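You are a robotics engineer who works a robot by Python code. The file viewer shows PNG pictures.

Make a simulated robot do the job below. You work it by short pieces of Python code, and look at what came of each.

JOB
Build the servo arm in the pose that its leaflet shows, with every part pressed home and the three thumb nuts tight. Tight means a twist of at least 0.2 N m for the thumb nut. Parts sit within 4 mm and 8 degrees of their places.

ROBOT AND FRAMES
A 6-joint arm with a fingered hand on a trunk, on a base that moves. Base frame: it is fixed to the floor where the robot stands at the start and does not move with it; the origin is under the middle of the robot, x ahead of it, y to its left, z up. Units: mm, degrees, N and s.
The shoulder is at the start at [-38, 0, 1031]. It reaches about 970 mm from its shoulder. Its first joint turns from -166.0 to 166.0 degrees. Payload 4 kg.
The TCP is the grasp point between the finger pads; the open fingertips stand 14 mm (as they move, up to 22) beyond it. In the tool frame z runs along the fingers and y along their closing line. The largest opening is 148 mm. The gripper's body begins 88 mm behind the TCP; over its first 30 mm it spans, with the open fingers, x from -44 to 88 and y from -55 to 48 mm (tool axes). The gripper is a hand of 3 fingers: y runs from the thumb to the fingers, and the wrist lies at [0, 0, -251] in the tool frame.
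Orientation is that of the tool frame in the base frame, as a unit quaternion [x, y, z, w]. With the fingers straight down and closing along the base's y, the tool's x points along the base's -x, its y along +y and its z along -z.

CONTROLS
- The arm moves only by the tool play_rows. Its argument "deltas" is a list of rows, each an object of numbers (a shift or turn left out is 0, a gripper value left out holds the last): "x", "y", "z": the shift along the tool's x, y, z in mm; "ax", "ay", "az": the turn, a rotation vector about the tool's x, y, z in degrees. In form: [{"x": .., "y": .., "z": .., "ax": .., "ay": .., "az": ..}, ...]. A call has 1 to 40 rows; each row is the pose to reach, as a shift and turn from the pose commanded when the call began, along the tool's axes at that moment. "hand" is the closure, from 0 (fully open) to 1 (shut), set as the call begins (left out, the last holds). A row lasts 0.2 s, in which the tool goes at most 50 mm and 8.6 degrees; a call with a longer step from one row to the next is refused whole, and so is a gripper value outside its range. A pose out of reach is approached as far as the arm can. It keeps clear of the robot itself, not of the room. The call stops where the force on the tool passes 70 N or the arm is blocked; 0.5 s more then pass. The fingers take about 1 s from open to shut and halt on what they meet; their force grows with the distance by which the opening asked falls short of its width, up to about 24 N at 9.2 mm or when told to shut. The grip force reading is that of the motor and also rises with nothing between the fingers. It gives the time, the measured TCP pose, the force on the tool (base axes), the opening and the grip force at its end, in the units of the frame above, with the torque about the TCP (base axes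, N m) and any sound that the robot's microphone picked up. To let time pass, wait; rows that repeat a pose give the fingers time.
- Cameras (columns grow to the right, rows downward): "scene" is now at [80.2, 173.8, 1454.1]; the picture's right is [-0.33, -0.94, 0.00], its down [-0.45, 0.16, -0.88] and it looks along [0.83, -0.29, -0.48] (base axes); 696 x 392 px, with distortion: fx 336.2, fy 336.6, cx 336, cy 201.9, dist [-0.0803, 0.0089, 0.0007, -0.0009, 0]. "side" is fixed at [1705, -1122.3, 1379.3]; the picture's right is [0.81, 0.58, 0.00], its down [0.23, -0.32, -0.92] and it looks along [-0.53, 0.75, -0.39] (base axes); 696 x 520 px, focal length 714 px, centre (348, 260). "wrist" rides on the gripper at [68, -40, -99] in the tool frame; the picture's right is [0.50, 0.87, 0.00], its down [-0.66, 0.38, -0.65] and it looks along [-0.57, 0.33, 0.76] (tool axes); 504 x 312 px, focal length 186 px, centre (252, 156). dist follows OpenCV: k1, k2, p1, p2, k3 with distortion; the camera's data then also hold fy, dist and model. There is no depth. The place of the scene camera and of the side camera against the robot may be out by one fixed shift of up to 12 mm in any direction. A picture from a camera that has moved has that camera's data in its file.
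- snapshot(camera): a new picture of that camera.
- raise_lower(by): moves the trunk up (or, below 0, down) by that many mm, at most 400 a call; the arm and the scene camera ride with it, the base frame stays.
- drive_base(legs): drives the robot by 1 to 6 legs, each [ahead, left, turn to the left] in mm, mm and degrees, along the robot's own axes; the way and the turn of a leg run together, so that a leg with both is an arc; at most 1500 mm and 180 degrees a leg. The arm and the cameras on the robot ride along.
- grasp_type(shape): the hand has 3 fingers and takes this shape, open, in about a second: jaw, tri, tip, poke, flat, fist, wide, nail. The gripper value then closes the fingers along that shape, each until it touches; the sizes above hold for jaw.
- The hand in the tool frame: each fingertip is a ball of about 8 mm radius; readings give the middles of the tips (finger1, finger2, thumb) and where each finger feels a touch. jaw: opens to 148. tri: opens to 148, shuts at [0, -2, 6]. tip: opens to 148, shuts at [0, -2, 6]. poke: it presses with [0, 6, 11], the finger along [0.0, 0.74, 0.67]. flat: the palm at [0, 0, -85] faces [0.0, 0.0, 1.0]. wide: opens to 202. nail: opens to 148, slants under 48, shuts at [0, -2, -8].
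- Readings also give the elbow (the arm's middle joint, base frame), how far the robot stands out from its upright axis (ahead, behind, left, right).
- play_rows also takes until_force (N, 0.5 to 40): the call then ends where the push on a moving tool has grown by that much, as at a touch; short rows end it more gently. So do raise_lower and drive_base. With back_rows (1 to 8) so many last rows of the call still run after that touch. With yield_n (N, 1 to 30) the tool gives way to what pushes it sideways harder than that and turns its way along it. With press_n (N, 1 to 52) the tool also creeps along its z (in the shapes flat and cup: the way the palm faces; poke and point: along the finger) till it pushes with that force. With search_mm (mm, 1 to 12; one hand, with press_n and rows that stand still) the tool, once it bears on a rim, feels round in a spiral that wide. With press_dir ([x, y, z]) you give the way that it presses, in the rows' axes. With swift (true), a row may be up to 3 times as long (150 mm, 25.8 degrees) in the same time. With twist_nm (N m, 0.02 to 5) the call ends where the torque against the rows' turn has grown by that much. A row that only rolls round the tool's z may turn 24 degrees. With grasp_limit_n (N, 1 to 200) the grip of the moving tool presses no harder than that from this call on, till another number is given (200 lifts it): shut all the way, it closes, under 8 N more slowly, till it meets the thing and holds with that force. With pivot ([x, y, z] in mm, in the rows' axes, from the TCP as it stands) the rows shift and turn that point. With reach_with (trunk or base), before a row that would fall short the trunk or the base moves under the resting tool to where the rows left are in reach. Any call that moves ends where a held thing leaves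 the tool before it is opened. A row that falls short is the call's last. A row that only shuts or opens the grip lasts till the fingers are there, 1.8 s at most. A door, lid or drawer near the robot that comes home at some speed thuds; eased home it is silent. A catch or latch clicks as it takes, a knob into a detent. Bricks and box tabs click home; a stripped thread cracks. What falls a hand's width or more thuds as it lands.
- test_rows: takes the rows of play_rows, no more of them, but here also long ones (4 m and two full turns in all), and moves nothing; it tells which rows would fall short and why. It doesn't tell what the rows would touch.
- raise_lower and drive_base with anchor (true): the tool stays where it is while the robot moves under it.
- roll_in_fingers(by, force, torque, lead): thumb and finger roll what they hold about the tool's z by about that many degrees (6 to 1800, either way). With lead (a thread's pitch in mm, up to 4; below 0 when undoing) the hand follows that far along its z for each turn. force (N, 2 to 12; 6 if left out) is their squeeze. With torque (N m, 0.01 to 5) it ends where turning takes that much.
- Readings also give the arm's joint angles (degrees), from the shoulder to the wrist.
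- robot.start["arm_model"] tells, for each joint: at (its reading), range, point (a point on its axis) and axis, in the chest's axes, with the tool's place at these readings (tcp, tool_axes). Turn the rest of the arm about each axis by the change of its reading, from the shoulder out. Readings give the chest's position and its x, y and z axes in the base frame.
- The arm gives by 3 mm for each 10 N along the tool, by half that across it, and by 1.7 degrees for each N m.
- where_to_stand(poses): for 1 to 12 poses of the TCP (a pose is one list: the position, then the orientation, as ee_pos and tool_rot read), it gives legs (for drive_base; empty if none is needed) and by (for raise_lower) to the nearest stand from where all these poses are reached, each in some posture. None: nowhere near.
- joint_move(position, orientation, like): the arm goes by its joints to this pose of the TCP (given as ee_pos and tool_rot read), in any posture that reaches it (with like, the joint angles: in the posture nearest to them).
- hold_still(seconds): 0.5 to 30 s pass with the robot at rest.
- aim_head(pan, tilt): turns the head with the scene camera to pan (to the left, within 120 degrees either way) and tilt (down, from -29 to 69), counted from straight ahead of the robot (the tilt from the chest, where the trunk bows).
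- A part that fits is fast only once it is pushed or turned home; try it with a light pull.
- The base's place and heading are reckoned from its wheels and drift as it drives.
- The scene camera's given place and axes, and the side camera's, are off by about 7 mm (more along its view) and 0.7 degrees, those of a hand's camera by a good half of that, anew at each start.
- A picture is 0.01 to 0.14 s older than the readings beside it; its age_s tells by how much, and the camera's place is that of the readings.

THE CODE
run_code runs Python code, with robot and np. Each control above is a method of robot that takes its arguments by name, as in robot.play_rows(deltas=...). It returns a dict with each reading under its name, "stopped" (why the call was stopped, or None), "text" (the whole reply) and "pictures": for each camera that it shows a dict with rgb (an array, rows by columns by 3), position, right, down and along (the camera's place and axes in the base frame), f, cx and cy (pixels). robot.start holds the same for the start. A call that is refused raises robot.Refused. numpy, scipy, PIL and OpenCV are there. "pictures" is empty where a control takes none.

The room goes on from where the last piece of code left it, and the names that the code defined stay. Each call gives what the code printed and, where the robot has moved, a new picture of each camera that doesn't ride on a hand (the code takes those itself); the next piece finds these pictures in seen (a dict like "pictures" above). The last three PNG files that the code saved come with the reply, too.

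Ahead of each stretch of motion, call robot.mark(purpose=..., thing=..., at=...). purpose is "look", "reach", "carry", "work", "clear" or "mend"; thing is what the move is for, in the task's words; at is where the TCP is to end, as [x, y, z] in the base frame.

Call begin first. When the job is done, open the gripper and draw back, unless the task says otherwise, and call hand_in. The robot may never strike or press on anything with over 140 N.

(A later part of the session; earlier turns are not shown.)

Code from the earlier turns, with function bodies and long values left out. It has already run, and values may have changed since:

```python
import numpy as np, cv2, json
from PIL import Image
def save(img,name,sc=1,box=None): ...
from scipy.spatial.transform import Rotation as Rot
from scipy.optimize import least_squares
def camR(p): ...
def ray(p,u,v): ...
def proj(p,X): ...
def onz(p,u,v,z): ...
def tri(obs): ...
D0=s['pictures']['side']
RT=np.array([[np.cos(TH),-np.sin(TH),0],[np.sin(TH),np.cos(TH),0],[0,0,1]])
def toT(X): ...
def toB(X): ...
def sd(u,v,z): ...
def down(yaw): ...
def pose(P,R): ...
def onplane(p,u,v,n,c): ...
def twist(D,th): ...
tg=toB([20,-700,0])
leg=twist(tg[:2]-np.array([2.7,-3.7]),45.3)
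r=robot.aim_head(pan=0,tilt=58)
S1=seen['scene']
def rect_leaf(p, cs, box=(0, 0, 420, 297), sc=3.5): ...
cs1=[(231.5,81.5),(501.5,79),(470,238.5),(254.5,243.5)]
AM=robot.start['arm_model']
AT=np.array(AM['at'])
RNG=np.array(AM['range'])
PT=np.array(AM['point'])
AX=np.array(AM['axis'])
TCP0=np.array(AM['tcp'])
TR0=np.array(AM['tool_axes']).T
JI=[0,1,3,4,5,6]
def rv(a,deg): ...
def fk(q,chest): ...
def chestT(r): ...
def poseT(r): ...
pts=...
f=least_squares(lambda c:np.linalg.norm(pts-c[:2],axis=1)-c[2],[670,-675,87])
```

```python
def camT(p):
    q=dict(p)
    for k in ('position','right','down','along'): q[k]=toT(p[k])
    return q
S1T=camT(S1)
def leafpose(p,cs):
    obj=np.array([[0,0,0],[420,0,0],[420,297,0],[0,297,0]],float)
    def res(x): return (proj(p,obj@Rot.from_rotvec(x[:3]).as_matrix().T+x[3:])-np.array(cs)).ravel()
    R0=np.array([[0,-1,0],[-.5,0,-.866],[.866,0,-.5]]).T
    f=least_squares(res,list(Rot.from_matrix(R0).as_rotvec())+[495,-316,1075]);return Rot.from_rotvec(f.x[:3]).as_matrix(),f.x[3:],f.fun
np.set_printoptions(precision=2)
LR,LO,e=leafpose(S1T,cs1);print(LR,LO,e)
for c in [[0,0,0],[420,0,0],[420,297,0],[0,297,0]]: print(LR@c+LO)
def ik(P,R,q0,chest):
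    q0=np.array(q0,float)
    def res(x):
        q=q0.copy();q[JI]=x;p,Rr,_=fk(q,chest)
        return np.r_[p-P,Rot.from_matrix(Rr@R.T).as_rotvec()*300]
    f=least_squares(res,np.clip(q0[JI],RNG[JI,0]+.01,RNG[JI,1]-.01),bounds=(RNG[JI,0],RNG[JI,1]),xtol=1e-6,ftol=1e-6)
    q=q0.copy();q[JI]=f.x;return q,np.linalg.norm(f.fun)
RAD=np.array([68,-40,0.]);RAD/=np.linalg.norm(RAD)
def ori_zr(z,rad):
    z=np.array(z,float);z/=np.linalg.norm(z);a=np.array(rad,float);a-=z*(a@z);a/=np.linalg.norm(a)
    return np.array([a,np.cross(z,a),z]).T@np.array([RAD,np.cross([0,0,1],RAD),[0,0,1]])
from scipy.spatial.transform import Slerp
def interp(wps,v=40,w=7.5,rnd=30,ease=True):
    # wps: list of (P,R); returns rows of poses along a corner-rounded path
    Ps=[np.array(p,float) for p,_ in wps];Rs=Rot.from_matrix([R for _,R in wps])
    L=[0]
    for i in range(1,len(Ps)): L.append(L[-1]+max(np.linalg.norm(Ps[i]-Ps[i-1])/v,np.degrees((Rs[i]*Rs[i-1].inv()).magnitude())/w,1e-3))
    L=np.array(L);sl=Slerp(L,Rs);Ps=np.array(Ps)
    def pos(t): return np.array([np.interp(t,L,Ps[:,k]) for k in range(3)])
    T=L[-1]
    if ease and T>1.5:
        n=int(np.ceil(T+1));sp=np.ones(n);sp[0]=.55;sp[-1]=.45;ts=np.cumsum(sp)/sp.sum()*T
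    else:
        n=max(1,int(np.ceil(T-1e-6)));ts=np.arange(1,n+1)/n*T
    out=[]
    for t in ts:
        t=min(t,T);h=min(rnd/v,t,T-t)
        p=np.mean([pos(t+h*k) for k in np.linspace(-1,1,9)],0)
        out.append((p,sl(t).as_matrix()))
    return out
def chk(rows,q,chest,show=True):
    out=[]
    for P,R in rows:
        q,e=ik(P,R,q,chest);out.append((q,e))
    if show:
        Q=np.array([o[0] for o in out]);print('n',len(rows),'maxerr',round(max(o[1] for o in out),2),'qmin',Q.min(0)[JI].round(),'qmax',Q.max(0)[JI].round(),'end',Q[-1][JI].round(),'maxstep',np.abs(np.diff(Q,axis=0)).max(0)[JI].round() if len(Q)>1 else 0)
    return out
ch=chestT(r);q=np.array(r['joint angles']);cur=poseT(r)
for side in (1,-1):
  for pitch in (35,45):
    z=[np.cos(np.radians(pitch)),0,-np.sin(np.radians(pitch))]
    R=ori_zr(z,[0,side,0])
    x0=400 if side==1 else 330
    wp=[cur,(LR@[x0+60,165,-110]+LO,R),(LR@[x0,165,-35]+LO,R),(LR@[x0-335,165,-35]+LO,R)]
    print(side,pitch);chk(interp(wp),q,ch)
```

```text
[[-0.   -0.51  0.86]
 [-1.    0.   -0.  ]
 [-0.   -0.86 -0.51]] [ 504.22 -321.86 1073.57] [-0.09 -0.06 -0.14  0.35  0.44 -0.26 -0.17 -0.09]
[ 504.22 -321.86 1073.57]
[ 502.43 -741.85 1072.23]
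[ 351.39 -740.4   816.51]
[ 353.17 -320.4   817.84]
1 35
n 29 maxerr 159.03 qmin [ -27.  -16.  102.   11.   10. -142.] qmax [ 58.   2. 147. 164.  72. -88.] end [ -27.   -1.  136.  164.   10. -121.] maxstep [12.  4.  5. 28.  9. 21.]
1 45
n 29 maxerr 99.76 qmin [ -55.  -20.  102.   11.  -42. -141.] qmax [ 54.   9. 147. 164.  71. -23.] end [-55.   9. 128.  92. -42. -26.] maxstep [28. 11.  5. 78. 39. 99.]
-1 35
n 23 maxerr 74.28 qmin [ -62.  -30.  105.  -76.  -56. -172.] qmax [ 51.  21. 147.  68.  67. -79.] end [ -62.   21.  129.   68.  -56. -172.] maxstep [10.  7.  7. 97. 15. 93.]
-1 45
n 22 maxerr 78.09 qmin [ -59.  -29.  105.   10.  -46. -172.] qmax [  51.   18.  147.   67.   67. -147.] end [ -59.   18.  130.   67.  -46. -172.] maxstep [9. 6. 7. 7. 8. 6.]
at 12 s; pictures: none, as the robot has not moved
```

```python
robot.mark(purpose='reach',thing='working height at the table',at=[894.4,-509.6,1195.])
r=robot.raise_lower(by=132);print(r['text'])
ch=chestT(r);print(ch, fk(np.array(r['joint angles']),ch)[2][:2], toT(r['robot x, y, heading'][:2]+[0]))
```

```text
time_s: 13.7
ee_pos: [892.3, -511.9, 1194.1]
tool_rot: [-0.371, 0.928, 0.001, 0.002]
wrist_force: [-0.5, 0.0, 0.4]
torque: [0.0, 0.0, -0.01]
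opening: 147.9
grip_force: 0.0
shape: jaw
fingertips: [[70.0, 40.6, 6.2], [-71.2, 41.4, 6.0], [0.4, -81.4, 5.8]]
joint angles: [51.3, 2.8, 0.0, 105.0, 3.9, 69.3, -142.6]
elbow: [561.9, -461.9, 1532.0]
trunk travel left (down, up): [-314.0, 3.0]
robot x, y, heading: [491.1, -465.8, 43.6]
stands out: [343.0, 260.0, 335.0, 400.0]
chest position: [459.9, -495.0, 1165.6]
chest axes: [[0.7217, 0.6878, -0.0777], [-0.6899, 0.7239, 0.0], [0.0562, 0.0537, 0.997]]
head pan, tilt: [-0.1, 58.0]
stops so far: 1
(array([[ 1.  ,  0.03,  0.08],
       [-0.03,  1.  , -0.  ],
       [-0.08,  0.  ,  1.  ]]), array([ -28.35, -675.08, 1165.6 ])) [array([ -11.47, -675.59,  996.27]), array([   1.54, -675.95, 1163.27])] [  14.35 -676.71    0.  ]
at 14 s; pictures: scene, side
```

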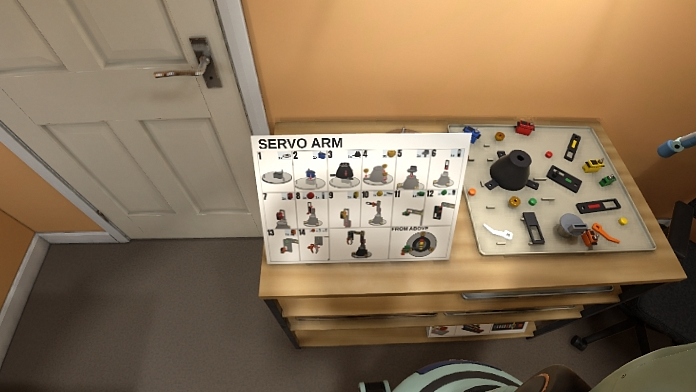

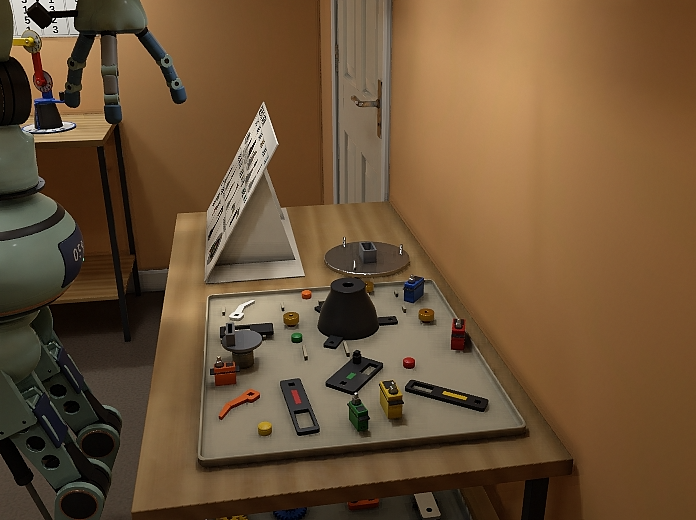

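```python
# closed-form-ish IK for speed: damped Newton
def ikn(P,R,q0,chest,it=25):
    q=np.array(q0,float)
    for k in range(it):
        Rm,t=chest[0].copy(),chest[1].copy();ax=[];pp=[]
        for i in JI:
            a=AX[i]/np.linalg.norm(AX[i]);ax.append(Rm@a);pp.append(Rm@PT[i]+t)
            th=np.radians(q[i]-AT[i]);K=np.array([[0,-a[2],a[1]],[a[2],0,-a[0]],[-a[1],a[0],0]])
            Ri=np.eye(3)+np.sin(th)*K+(1-np.cos(th))*K@K
            t=t+Rm@(PT[i]-Ri@PT[i]);Rm=Rm@Ri
        p=Rm@TCP0+t;Rr=Rm@TR0
        e=np.r_[P-p,cv2.Rodrigues(R@Rr.T)[0].ravel()*300]
        if np.linalg.norm(e)<.05: break
        ax=np.array(ax);J=np.vstack([np.cross(ax,p-np.array(pp)).T,ax.T*300])
        d=np.degrees(np.linalg.solve(J.T@J+4*np.eye(6),J.T@e));m=np.abs(d).max()
        if m>25:d*=25/m
        q[JI]=np.clip(q[JI]+d,RNG[JI,0],RNG[JI,1])
    return q,np.linalg.norm(e)
ik=ikn
q=np.array(r['joint angles']);cur=poseT(r)
ch2=(ch[0],ch[1]+np.array([70,-220,0]))
import time;t0=time.time()
for name,c_,off in (('here',ch,np.zeros(3)),('work',ch2,np.array([70,-220,0]))):
  for rad,nm,xa,xb,yy in (([0,1,0],'left',400,65,165),([0,-1,0],'right',345,10,165),([0,0,1],'up',320,100,170),([0,0,-1],'down',320,100,120)):
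    for pitch in (35,50):
      for yaw in (0,20):
        a,b=np.radians(pitch),np.radians(yaw);R=ori_zr([np.cos(a)*np.cos(b),np.cos(a)*np.sin(b),-np.sin(a)],rad)
        best=None
        for q0 in ([0,0,0,120,0,0,0],[0,0,0,120,60,-40,-100],[0,0,0,120,-60,-40,100],[0,0,0,120,90,40,-100],[0,0,0,120,-90,40,100],[0,0,0,120,90,40,100],[0,0,0,120,-90,40,-100]):
            o=chk([(LR@[x,yy,-35]+LO,R) for x in np.linspace(xa,xb,6)],ikn(LR@[xa,yy,-35]+LO,R,q0,c_)[0],c_,False)
            e=max(k[1] for k in o)
            if e<1: print(name,nm,pitch,yaw,o[0][0][JI].round(),o[-1][0][JI].round());break
print(time.time()-t0)
```

```text
work right 50 0 [ -57.   25.  147. -116.   40.   19.] [-76.  51.  84. -61.  50. -32.]
work up 35 0 [-67.  36. 145.  65. -60. 122.] [-78.  47. 106.  93. -57.  89.]
work up 50 0 [-60.  27. 143.  69. -40. 107.] [-73.  42. 105. 107. -44.  72.]
work down 35 0 [-63.  27. 145.  66. -56. -68.] [-75.  42. 106.  94. -56. -97.]
work down 50 0 [-57.  19. 141.  77. -36. -88.] [ -71.   38.  103.  112.  -45. -117.]
13.476592063903809
at 14 s; pictures: none, as the robot has not moved
```

```python
D1=seen['side'];D1T=camT(D1)
for n,u,v,y in [('lknee front',123,435,-600),('rknee front',104,497,-800),('body front',83,240,-677)]:
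    print(n,onplane(D1T,u,v,[0,1,0],y))
for x in (700,730,760,790):
    a=robot.where_to_stand(poses=[pose([x,-900,830],down(0))]);print(x,a['text'].replace('\n',' '))
a=robot.where_to_stand(poses=[pose([742,-668,850],down(0)),pose([744,-1050,835],down(0))]);print(a['text'])
```

```text
lknee front [ 128.65 -600.    388.37]
rknee front [ 113.87 -800.    386.33]
body front [ 123.56 -677.    890.75]
700 legs: None by: None
730 legs: None by: None
760 legs: None by: None
790 legs: None by: None
legs: None
by: None
at 14 s; pictures: scene, side
```

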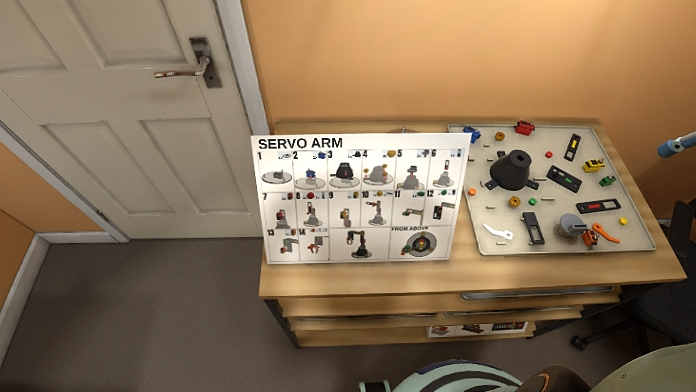

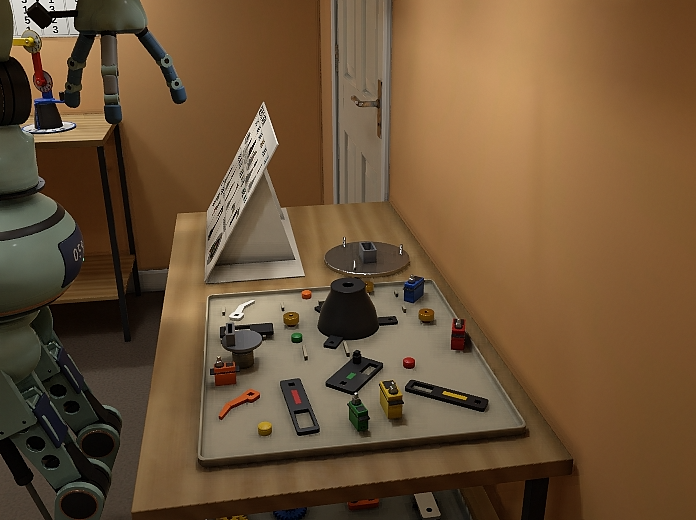

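```python
robot.mark(purpose='reach',thing='work stand in front of plate and tray',at=[float(x) for x in toB([360,-1200,1194])])
r=robot.drive_base(legs=[[6,-205,1.7],[85,0,0]]);print(r['text'])
ch=chestT(r);print(ch, fk(np.array(r['joint angles']),ch)[2][:2], toT(r['robot x, y, heading'][:2]+[0]))
```

```text
time_s: 19.4
ee_pos: [983.2, -587.1, 1195.8]
tool_rot: [-0.379, 0.925, 0.0, 0.002]
wrist_force: [0.4, 0.2, -0.2]
torque: [-0.01, 0.02, 0.0]
opening: 147.9
grip_force: 0.0
shape: jaw
fingertips: [[70.0, 40.6, 6.2], [-71.2, 41.4, 6.0], [0.4, -81.4, 5.8]]
joint angles: [51.3, 2.8, 0.0, 104.9, 4.0, 69.4, -142.6]
elbow: [647.1, -545.5, 1529.8]
trunk travel left (down, up): [-311.0, 6.0]
robot x, y, heading: [578.4, -549.5, 44.7]
stands out: [346.0, 260.0, 335.0, 400.0]
chest position: [548.5, -579.9, 1165.7]
chest axes: [[0.7101, 0.6996, -0.0794], [-0.7018, 0.7123, 0.0], [0.0566, 0.0558, 0.9968]]
head pan, tilt: [-0.1, 58.0]
stops so far: 2
stopped in leg 1: the robot was blocked (the scanner: something stands in the base's way); the commanded pose is now the measured one
(array([[ 1.  ,  0.01,  0.08],
       [-0.01,  1.  , -0.  ],
       [-0.08,  0.  ,  1.  ]]), array([ -26.38, -797.77, 1165.7 ])) [array([  -9.79, -797.99,  996.35]), array([   3.52, -798.15, 1163.32])] [  16.26 -797.64    0.  ]
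at 19 s; pictures: scene, side
```

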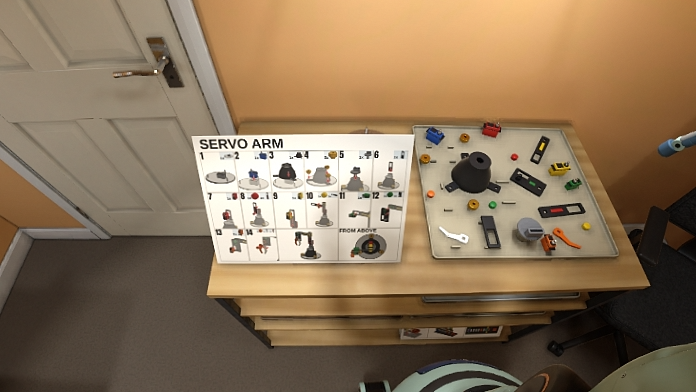

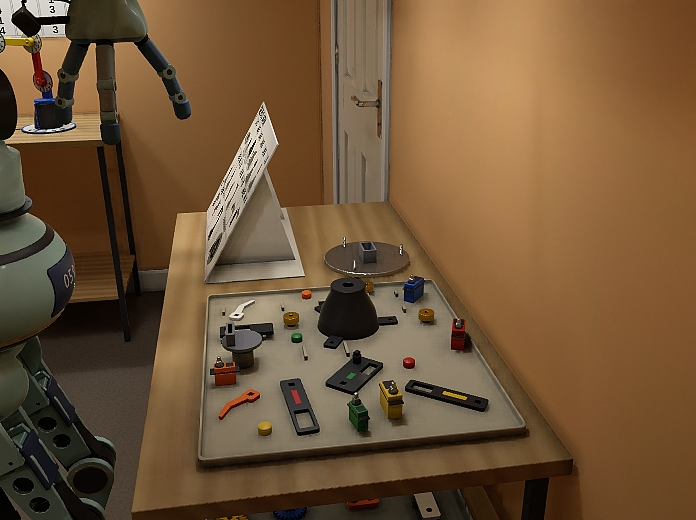

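```python
S2=seen['scene'];S2T=camT(S2)
def refine_corners(p,cs):
    return cs
save(S2['rgb'],'a.png',5,(180,120,430,275))
print(proj(S2T,[LR@c+LO for c in np.array([[0,0,0],[420,0,0],[420,297,0],[0,297,0]])]))
q=np.array(r['joint angles']);cur=poseT(r)
for pitch in (42,48):
    a=np.radians(pitch);R=ori_zr([np.cos(a),0,-np.sin(a)],[0,0,1])
    L=lambda x,y,d=32: LR@[x,y,-d]+LO
    wp=[cur,(np.array([400,-860,1060]),Slerp([0,1],Rot.from_matrix([cur[1],R]))(.7).as_matrix()),(L(330,110,45),R),(L(310,195),R),(L(110,195),R),(L(100,279),R),(L(300,279),R)]
    o=chk(interp(wp),q,ch)
    print(np.array([list(k[0][JI])+[k[1]] for k in o[::2]]).round())
```

```text
[[190.95 135.62]
 [413.82 133.9 ]
 [400.3  261.45]
 [216.65 262.49]]
n 36 maxerr 64.38 qmin [ -67.  -10.  107. -140.   15. -153.] qmax [ 49.  52. 147.   3.  67. -43.] end [ -50.   52.  147. -139.   67.  -43.] maxstep [ 6.  7.  6. 21.  6. 17.]
[[  49.    1.  107.    3.   67. -144.    0.]
 [  42.   -3.  116.   -0.   57. -149.    0.]
 [  34.   -7.  124.   -4.   47. -152.    0.]
 [  26.  -10.  131.  -11.   37. -153.    0.]
 [  18.  -10.  137.  -22.   28. -149.    0.]
 [  10.  -10.  142.  -41.   20. -137.    0.]
 [   4.   -7.  146.  -77.   15. -109.    0.]
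 [  -3.   -3.  147. -115.   18.  -79.   29.]
 [ -15.    2.  147. -129.   27.  -69.   61.]
 [ -26.    9.  147. -134.   36.  -68.   60.]
 [ -34.   17.  147. -140.   43.  -70.   41.]
 [ -41.   31.  147. -140.   53.  -59.   30.]
 [ -52.   35.  141. -127.   51.  -63.    0.]
 [ -59.   38.  130. -112.   47.  -74.    0.]
 [ -65.   45.  121. -104.   48.  -77.    0.]
 [ -67.   51.  123. -110.   50.  -66.    0.]
 [ -61.   50.  136. -123.   55.  -54.    0.]
 [ -52.   51.  146. -136.   64.  -45.    0.]]
n 36 maxerr 27.81 qmin [ -65.   -9.  107. -142.   13. -157.] qmax [ 49.  48. 147.   3.  67. -47.] end [ -47.   47.  147. -142.   58.  -47.] maxstep [ 6.  7.  6. 21.  5. 18.]
[[  49.    2.  107.    3.   67. -144.    0.]
 [  42.   -3.  115.    0.   58. -150.    0.]
 [  35.   -6.  123.   -3.   48. -154.    0.]
 [  27.   -9.  129.   -8.   39. -157.    0.]
 [  19.   -9.  135.  -16.   30. -157.    0.]
 [  12.   -9.  140.  -28.   22. -152.    0.]
 [   5.   -6.  143.  -52.   15. -137.    0.]
 [  -1.   -3.  146.  -92.   13. -105.    0.]
 [ -13.    1.  147. -117.   20.  -84.   23.]
 [ -24.    7.  147. -127.   26.  -78.   25.]
 [ -32.   14.  147. -135.   32.  -77.    9.]
 [ -39.   28.  147. -139.   43.  -64.   11.]
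 [ -49.   32.  140. -125.   42.  -69.    0.]
 [ -57.   36.  128. -108.   40.  -81.    0.]
 [ -63.   42.  120. -100.   41.  -84.    0.]
 [ -65.   48.  123. -108.   43.  -71.    0.]
 [ -59.   46.  135. -123.   47.  -58.    0.]
 [ -49.   46.  146. -138.   55.  -48.    0.]]
at 19 s; pictures: a.png
```

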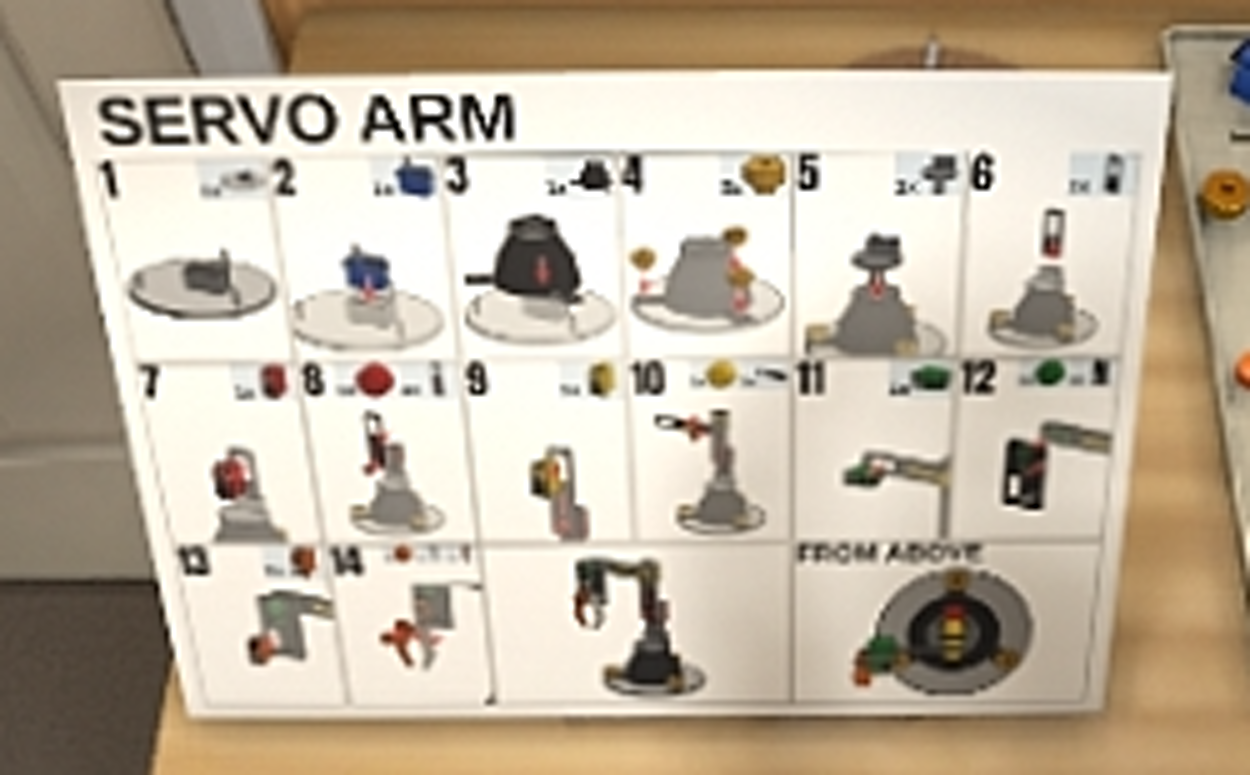

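```python
def rel(base,P,R):
    P0,R0=base;d=R0.T@(np.array(P,float)-P0);a=np.degrees(Rot.from_matrix(R0.T@R).as_rotvec())
    return dict(x=float(d[0]),y=float(d[1]),z=float(d[2]),ax=float(a[0]),ay=float(a[1]),az=float(a[2]))
for x in (660,690,710,730,750):
    a=robot.test_rows(deltas=[rel(cur,[500,-800,1100],down(90)),rel(cur,[x,-800,835],down(90))]);print(x,a['text'].replace('\n',' | '))
for e in (2,10,20,40,147):
    qq=q.copy();qq[3]=e;pts=fk(qq,ch)[2];print(e,np.linalg.norm(pts[4]-pts[1]))
for x in (660,690,710,730):
    qq,e=ikn(np.array([x,-800,835.]),down(90),[0,60,0,40,0,70,-90],ch,60);print(x,qq,e,np.array(fk(qq,ch)[2]).round())
```

```text
660 every row is in reach | fingertips at the last pose, as now bent (base frame): [[952.0, -116.0, 830.0], [1052.0, -15.0, 829.0], [1089.0, -152.0, 829.0]]
690 every row is in reach | fingertips at the last pose, as now bent (base frame): [[973.0, -94.0, 830.0], [1073.0, 7.0, 829.0], [1110.0, -130.0, 829.0]]
710 every row is in reach | fingertips at the last pose, as now bent (base frame): [[987.0, -80.0, 829.0], [1087.0, 21.0, 829.0], [1124.0, -116.0, 829.0]]
730 would fall short: row 2 (row 2: the arm is stretched; short by 3.0 mm and 0.0 degrees; no clear posture reaches the last pose from here; it does with the base 100.0 mm ahead and 0.0 to the left; it does with the tool turned by [11.0, -11.0, 0.0] degrees about the base axes; with reach_with the robot looks for a place from which the rows are in reach) | fingertips at the last pose, as now bent (base frame): [[1001.0, -66.0, 829.0], [1101.0, 35.0, 829.0], [1139.0, -102.0, 829.0]]
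750 would fall short: row 2 (row 2: the arm is stretched; short by 31.0 mm and 0.0 degrees; no clear posture reaches the last pose from here; it does with the base 100.0 mm ahead and 0.0 to the left; it does with the tool turned by [30.0, 0.0, 0.0] degrees about the base axes; with reach_with the robot looks for a place from which the rows are in reach) | fingertips at the last pose, as now bent (base frame): [[1015.0, -52.0, 829.0], [1115.0, 49.0, 829.0], [1153.0, -88.0, 829.0]]
2 721.2671577244429
10 723.9352868451309
20 722.3186056975985
40 702.6735953611415
147 278.6856671438874
660 [ -0.57  63.31   0.    60.26  -0.06  51.87 -90.12] 0.035346127151033 [[ -10. -798.  996.]
 [   4. -798. 1163.]
 [ 365. -799. 1269.]
 [ 475. -800. 1231.]
 [ 660. -800. 1086.]
 [ 660. -800. 1016.]]
690 [ -0.57  69.39   0.    46.91  -0.06  59.14 -90.12] 4.649290619167166e-05 [[ -10. -798.  996.]
 [   4. -798. 1163.]
 [ 374. -799. 1230.]
 [ 488. -800. 1206.]
 [ 690. -800. 1086.]
 [ 690. -800. 1016.]]
710 [ -0.58  75.36   0.    34.08  -0.05  66.   -90.13] 0.0003076513971428997 [[ -10. -798.  996.]
 [   4. -798. 1163.]
 [ 379. -799. 1191.]
 [ 495. -800. 1181.]
 [ 710. -800. 1086.]
 [ 710. -800. 1016.]]
730 [ -0.58  73.89   0.    36.14  -0.05  65.26 -90.12] 9.460596633049962 [[ -10. -798.  996.]
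 [   4. -798. 1163.]
 [ 378. -799. 1201.]
 [ 494. -800. 1190.]
 [ 708. -800. 1092.]
 [ 708. -800. 1022.]]
at 19 s; pictures: scene, side
```

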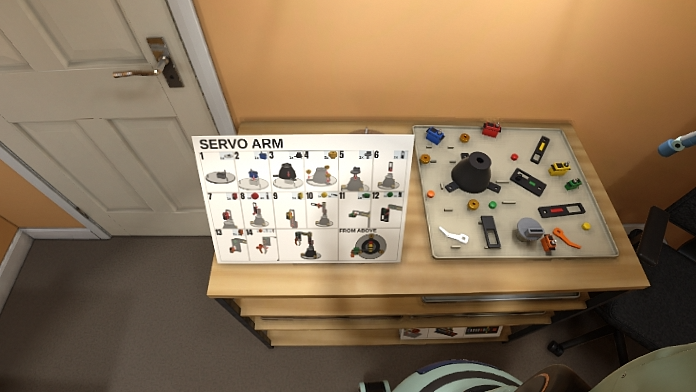

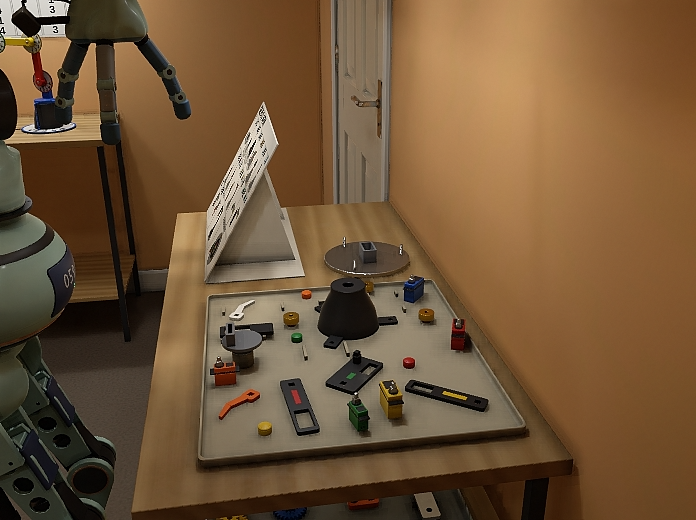

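```python
class St: pass
G=St();G.r=r;G.cmd=poseT(r);G.q=np.array(r['joint angles']);G.ch=chestT(r)
def upd(r,cmd=None):
    G.r=r;G.q=np.array(r['joint angles']);G.ch=chestT(r);G.P,G.R=poseT(r);G.F=toT(r['wrist_force']);G.Tq=toT(r['torque'])
    G.cmd=cmd if (cmd is not None and not r['stopped']) else (G.P.copy(),G.R.copy())
upd(r)
def rep(r=None):
    r=r or G.r
    e=G.P-G.cmd[0];ea=np.degrees(Rot.from_matrix(G.R@G.cmd[1].T).as_rotvec())
    known=('time_s','ee_pos','tool_rot','wrist_force','torque','opening','grip_force','shape','fingertips','joint angles','elbow','trunk travel','robot x','stands out','chest','head pan','stops so far')
    ex=[l for l in r['text'].split('\n') if not l.startswith(known)]
    print(f"t={r['time_s']} P={G.P.round(1)} err={e.round(1)} {ea.round(1)} F={G.F.round(1)} Tq={G.Tq.round(2)} open={r['opening']} gf={r['grip_force']} q={G.q[JI].round()}",*ex,sep=' | ')
def play(rows,quiet=False,**kw):
    hand=kw.pop('hand',None)
    ds=[rel(G.cmd,P,R) for P,R in rows]
    if hand is not None:
        hs=hand if isinstance(hand,(list,np.ndarray)) else [hand]*len(ds)
        for d,h in zip(ds,hs): d['hand']=float(h)
    r=robot.play_rows(deltas=ds,**kw)
    free=not any(k in kw for k in ('press_n','yield_n','reach_with','search_mm'))
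    upd(r,(np.array(rows[-1][0],float),rows[-1][1]) if free else None)
    if not quiet: rep()
    return r
def plan(wps,show=True,**kw):
    rows=interp([G.cmd]+list(wps),**kw);o=chk(rows,G.q,G.ch,show);return rows,max(k[1] for k in o)
def go(wps,v=40,w=7.5,rnd=30,**kw):
    rows,e=plan(wps,False,v=v,w=w,rnd=rnd)
    assert e<1.5,('ik',e)
    for i in range(0,len(rows),40):
        r=play(rows[i:i+40],**kw)
        if r['stopped']:break
    return r
def mark(p,thing,P): robot.mark(purpose=p,thing=thing,at=[float(x) for x in toB(P)])
def snap(c): return camT(robot.snapshot(camera=c)['pictures'][c])
def Rlook(pitch,yaw):
    a,b=np.radians(pitch),np.radians(yaw);return ori_zr([np.cos(a)*np.cos(b),np.cos(a)*np.sin(b),-np.sin(a)],[0,0,1])
RA=Rlook(50,-14);RB=Rlook(48,0)
mid=Slerp([0,1],Rot.from_matrix([G.cmd[1],RA]))(.6).as_matrix()
wp1=[(np.array([440,-860,1110]),mid),(L(310,95,70),RA),(L(300,112,40),RA)]
plan(wp1+[(L(295,195),RA),(L(110,195),RB),(L(110,279),RB),(L(290,279),RA)])
rows,e=plan(wp1)
print(robot.test_rows(deltas=[rel(G.cmd,*x) for x in rows])['text'])
print([round(float(-(LR.T@(p-LO))[2])) for p,_ in rows])
```

```text
n 34 maxerr 0.03 qmin [ -65.   -5.  107. -121.   31. -146.] qmax [ 48.  47. 141.   3.  67. -50.] end [ -52.   45.  141. -121.   47.  -50.] maxstep [ 6.  6.  5.  9.  4. 11.]
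n 21 maxerr 0.01 qmin [ -42.   -5.  107.  -98.   31. -146.] qmax [ 49.  18. 140.   3.  67. -94.] end [-42.  18. 138. -98.  35. -94.] maxstep [5. 5. 4. 8. 4. 6.]
every row is in reach
fingertips at the last pose, as now bent (base frame): [[796.0, -188.0, 1019.0], [679.0, -175.0, 940.0], [723.0, -66.0, 1020.0]]
[250, 233, 217, 201, 185, 168, 152, 136, 120, 103, 87, 75, 72, 72, 72, 71, 71, 71, 69, 55, 40]
at 19 s; pictures: scene, side
```

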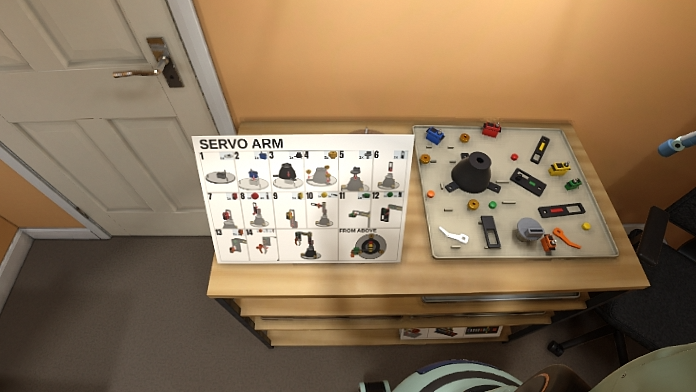

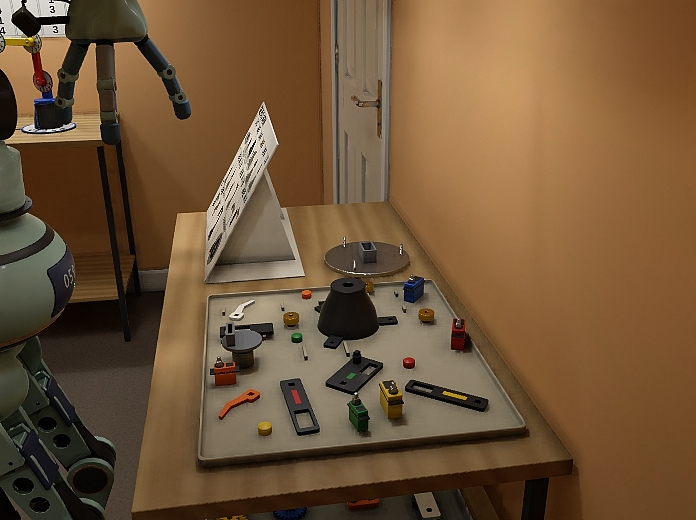

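```python
mark('look','leaflet',wp1[-1][0])
go(wp1,hand=0.92)
print(G.r['text'])
WL={}
WL[1]=snap('wrist')
def rect_plane(p,O,U,V,box,sc,interp_=cv2.INTER_LANCZOS4):
    xs=np.arange(box[0],box[2],1/sc);ys=np.arange(box[1],box[3],1/sc);X,Y=np.meshgrid(xs,ys)
    uv=proj(p,O+X.reshape(-1,1)*U+Y.reshape(-1,1)*V)
    return cv2.remap(p['rgb'],uv[:,0].reshape(X.shape).astype('f4'),uv[:,1].reshape(X.shape).astype('f4'),interp_)
save(WL[1]['rgb'],'a.png',3)
Image.fromarray(rect_plane(WL[1],LO,LR[:,0],LR[:,1],(200,15,425,135),6.5)).save('b.png')
```

```text
Traceback (most recent call last):
  File "code16", line 3, in <module>
    go(wp1,hand=0.92)
    ~~^^^^^^^^^^^^^^^
  File "code15", line 31, in go
    r=play(rows[i:i+40],**kw)
  File "code15", line 20, in play
    r=robot.play_rows(deltas=ds,**kw)
Refused: a row must be an object with the names that the interface gives
at 19 s; pictures: none, as the robot has not moved
```

```python
def play(rows,quiet=False,**kw):
    ds=[rel(G.cmd,P,R) for P,R in rows]
    if 'hand' in kw: kw['hand']=float(kw['hand'])
    r=robot.play_rows(deltas=ds,**kw)
    free=not any(k in kw for k in ('press_n','yield_n','reach_with','search_mm'))
    upd(r,(np.array(rows[-1][0],float),rows[-1][1]) if free else None)
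    if not quiet: rep()
    return r
mark('look','leaflet',wp1[-1][0])
go(wp1,hand=0.92)
print(G.r['text'])
WL={}
WL[1]=snap('wrist')
def rect_plane(p,O,U,V,box,sc,interp_=cv2.INTER_LANCZOS4):
    xs=np.arange(box[0],box[2],1/sc);ys=np.arange(box[1],box[3],1/sc);X,Y=np.meshgrid(xs,ys)
    uv=proj(p,O+X.reshape(-1,1)*U+Y.reshape(-1,1)*V)
    return cv2.remap(p['rgb'],uv[:,0].reshape(X.shape).astype('f4'),uv[:,1].reshape(X.shape).astype('f4'),interp_)
save(WL[1]['rgb'],'a.png',3)
Image.fromarray(rect_plane(WL[1],LO,LR[:,0],LR[:,1],(200,15,425,135),6.5)).save('b.png')
```

```text
t=24.0 P=[ 409.8 -619.8  997.6] err=[-1.8  1.4  1.1] [ 0.5 -0.1  0.1] F=[-0.3 -0.4  0.2] Tq=[ 0.01 -0.01  0.01] open=11.2 gf=0.1 q=[-42.  18. 138. -98.  35. -93.] | joints allow a turn about the tool's z of: [260.0, -80.0]
time_s: 24.0
ee_pos: [728.8, -144.7, 997.6]
tool_rot: [0.94, 0.006, 0.291, -0.179]
wrist_force: [0.1, -0.5, 0.2]
torque: [0.01, 0.0, 0.01]
opening: 11.2
grip_force: 0.1
shape: jaw
fingertips: [[12.1, 7.0, 5.1], [-12.0, 7.4, 6.4], [-0.5, -13.6, 6.2]]
joint angles: [-42.1, 17.9, 0.0, 137.8, -98.2, 34.8, -93.2]
elbow: [602.1, -388.5, 1495.7]
joints allow a turn about the tool's z of: [260.0, -80.0]
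trunk travel left (down, up): [-311.0, 6.0]
robot x, y, heading: [578.4, -549.5, 44.7]
stands out: [418.0, 260.0, 335.0, 260.0]
chest position: [548.5, -580.2, 1165.7]
chest axes: [[0.7101, 0.6996, -0.0792], [-0.7019, 0.7123, 0.0001], [0.0565, 0.0556, 0.9969]]
head pan, tilt: [-0.1, 58.0]
stops so far: 2
at 24 s; pictures: scene, side, a.png, b.png
```

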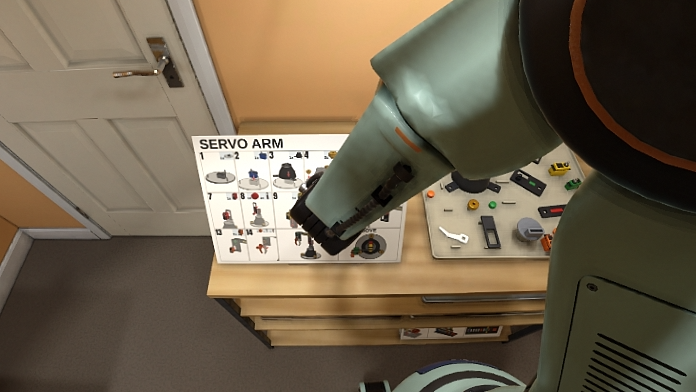

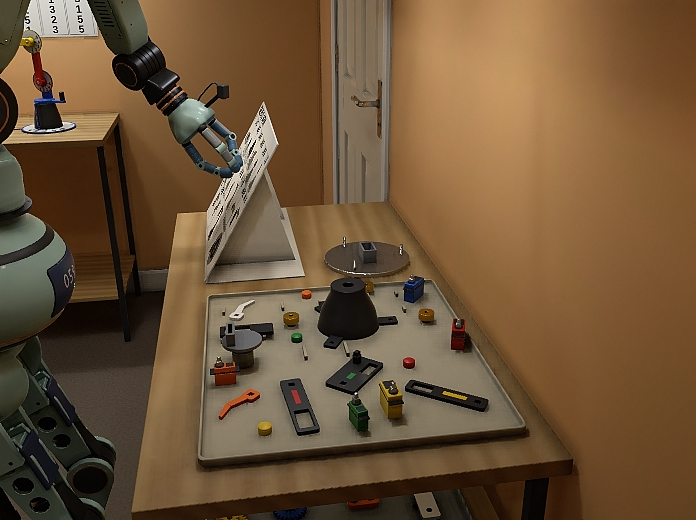

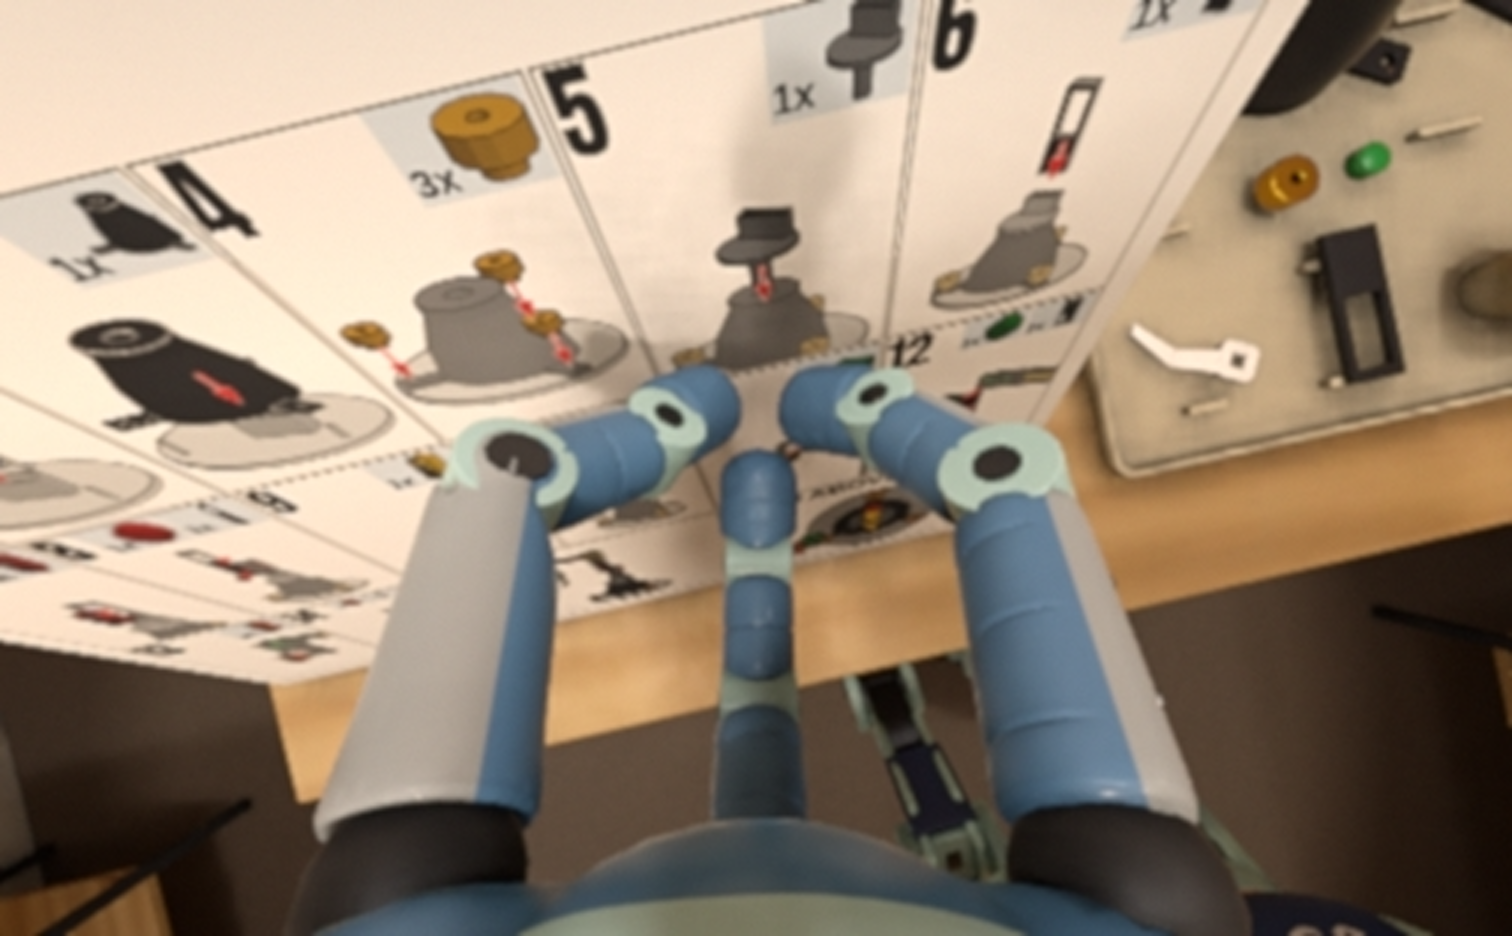

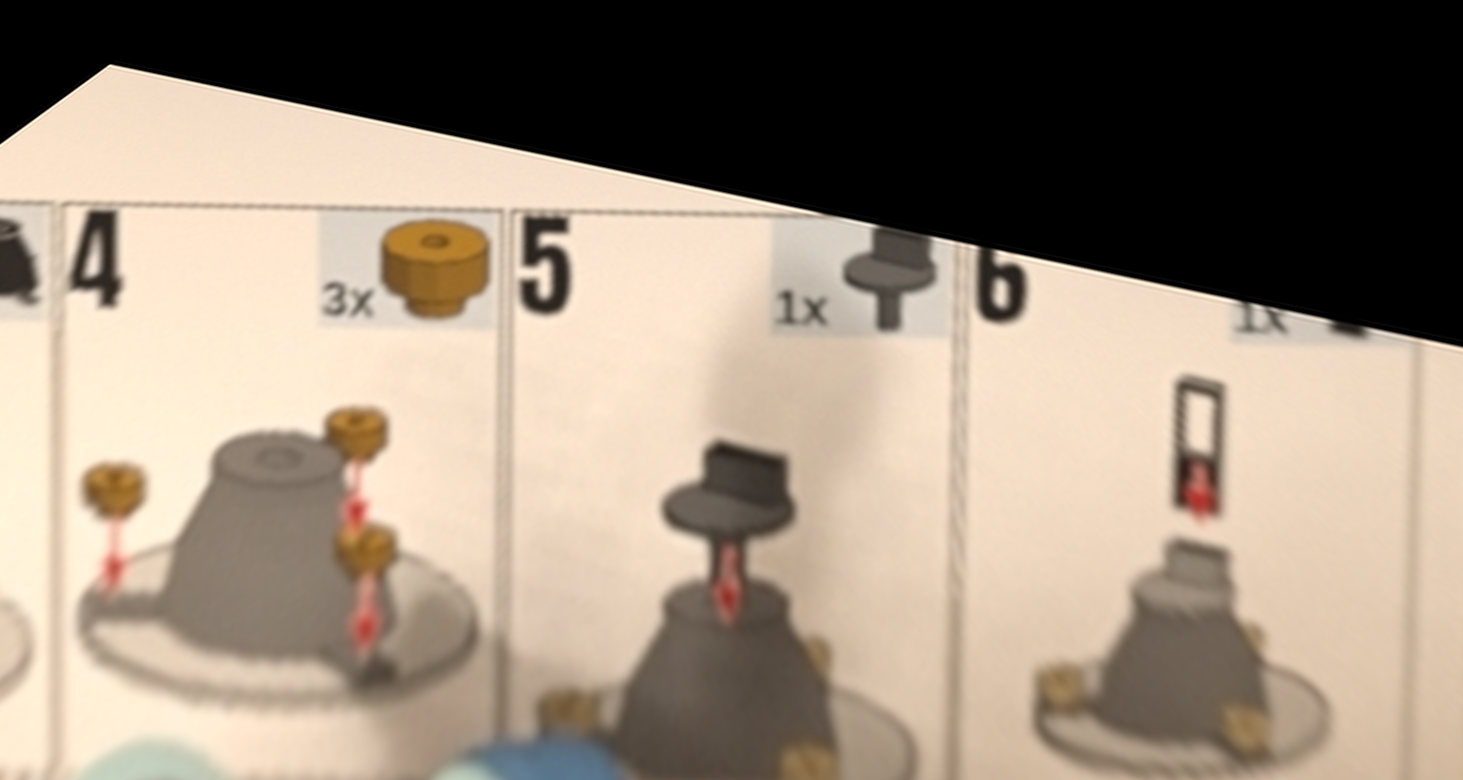

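```python
mark('look','leaflet',L(290,279,36))
go([(L(305,203,36),RA)]);WL[2]=snap('wrist')
go([(L(115,198,36),RB)]);WL[3]=snap('wrist')
go([(L(80,280,36),RB)]);WL[4]=snap('wrist')
go([(L(285,282,36),RA)]);WL[5]=snap('wrist')
def sharp(a,s=3,k=1.0): return np.clip(a.astype(float)*(1+k)-k*cv2.GaussianBlur(a,(0,0),s),0,255).astype('u1')
Image.fromarray(sharp(rect_plane(WL[2],LO,LR[:,0],LR[:,1],(200,115,425,220),7),5)).save('a.png')
Image.fromarray(sharp(rect_plane(WL[3],LO,LR[:,0],LR[:,1],(0,115,225,220),7),5)).save('b.png')
Image.fromarray(np.vstack([sharp(rect_plane(WL[4],LO,LR[:,0],LR[:,1],(0,205,225,305),7),5),sharp(rect_plane(WL[5],LO,LR[:,0],LR[:,1],(180,205,405,305),7),5)])).save('c.png')
```

```text
t=25.2 P=[ 368.  -625.3  917.2] err=[-0.7  0.5  1.1] [ 0.2 -0.2  0.1] F=[-0.7  0.7  0.1] Tq=[ 0.01 -0.01 -0.03] open=11.2 gf=0.1 q=[ -46.   31.  143. -117.   42.  -65.] | joints allow a turn about the tool's z of: [230.0, -100.0]
t=26.8 P=[ 369.9 -434.3  921.3] err=[-2.2  1.5  0.3] [-0.  -0.2  0.1] F=[ 0.1 -0.3 -0.3] Tq=[ 0.03 -0.03 -0.01] open=11.2 gf=0.0 q=[-62.  38. 122. -98.  40. -88.] | joints allow a turn about the tool's z of: [260.0, -80.0]
t=28.1 P=[ 328.4 -400.1  851.2] err=[-2.1  0.3  0.7] [ 0.1 -0.2  0.1] F=[-0.3 -0.6 -0.4] Tq=[-0.01 -0.01 -0.03] open=11.2 gf=0.1 q=[-68.  50. 116. -99.  43. -79.] | joints allow a turn about the tool's z of: [250.0, -90.0]
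t=30.2 P=[ 327.7 -605.1  849. ] err=[-0.9  0.3  0.8] [ 0.3 -0.1  0. ] F=[ 0.5 -0.1  0. ] Tq=[-0.01  0.01  0.  ] open=11.2 gf=0.2 q=[ -54.   45.  141. -120.   47.  -50.] | joints allow a turn about the tool's z of: [220.0, -120.0]
at 30 s; pictures: scene, side, a.png, b.png, c.png
```

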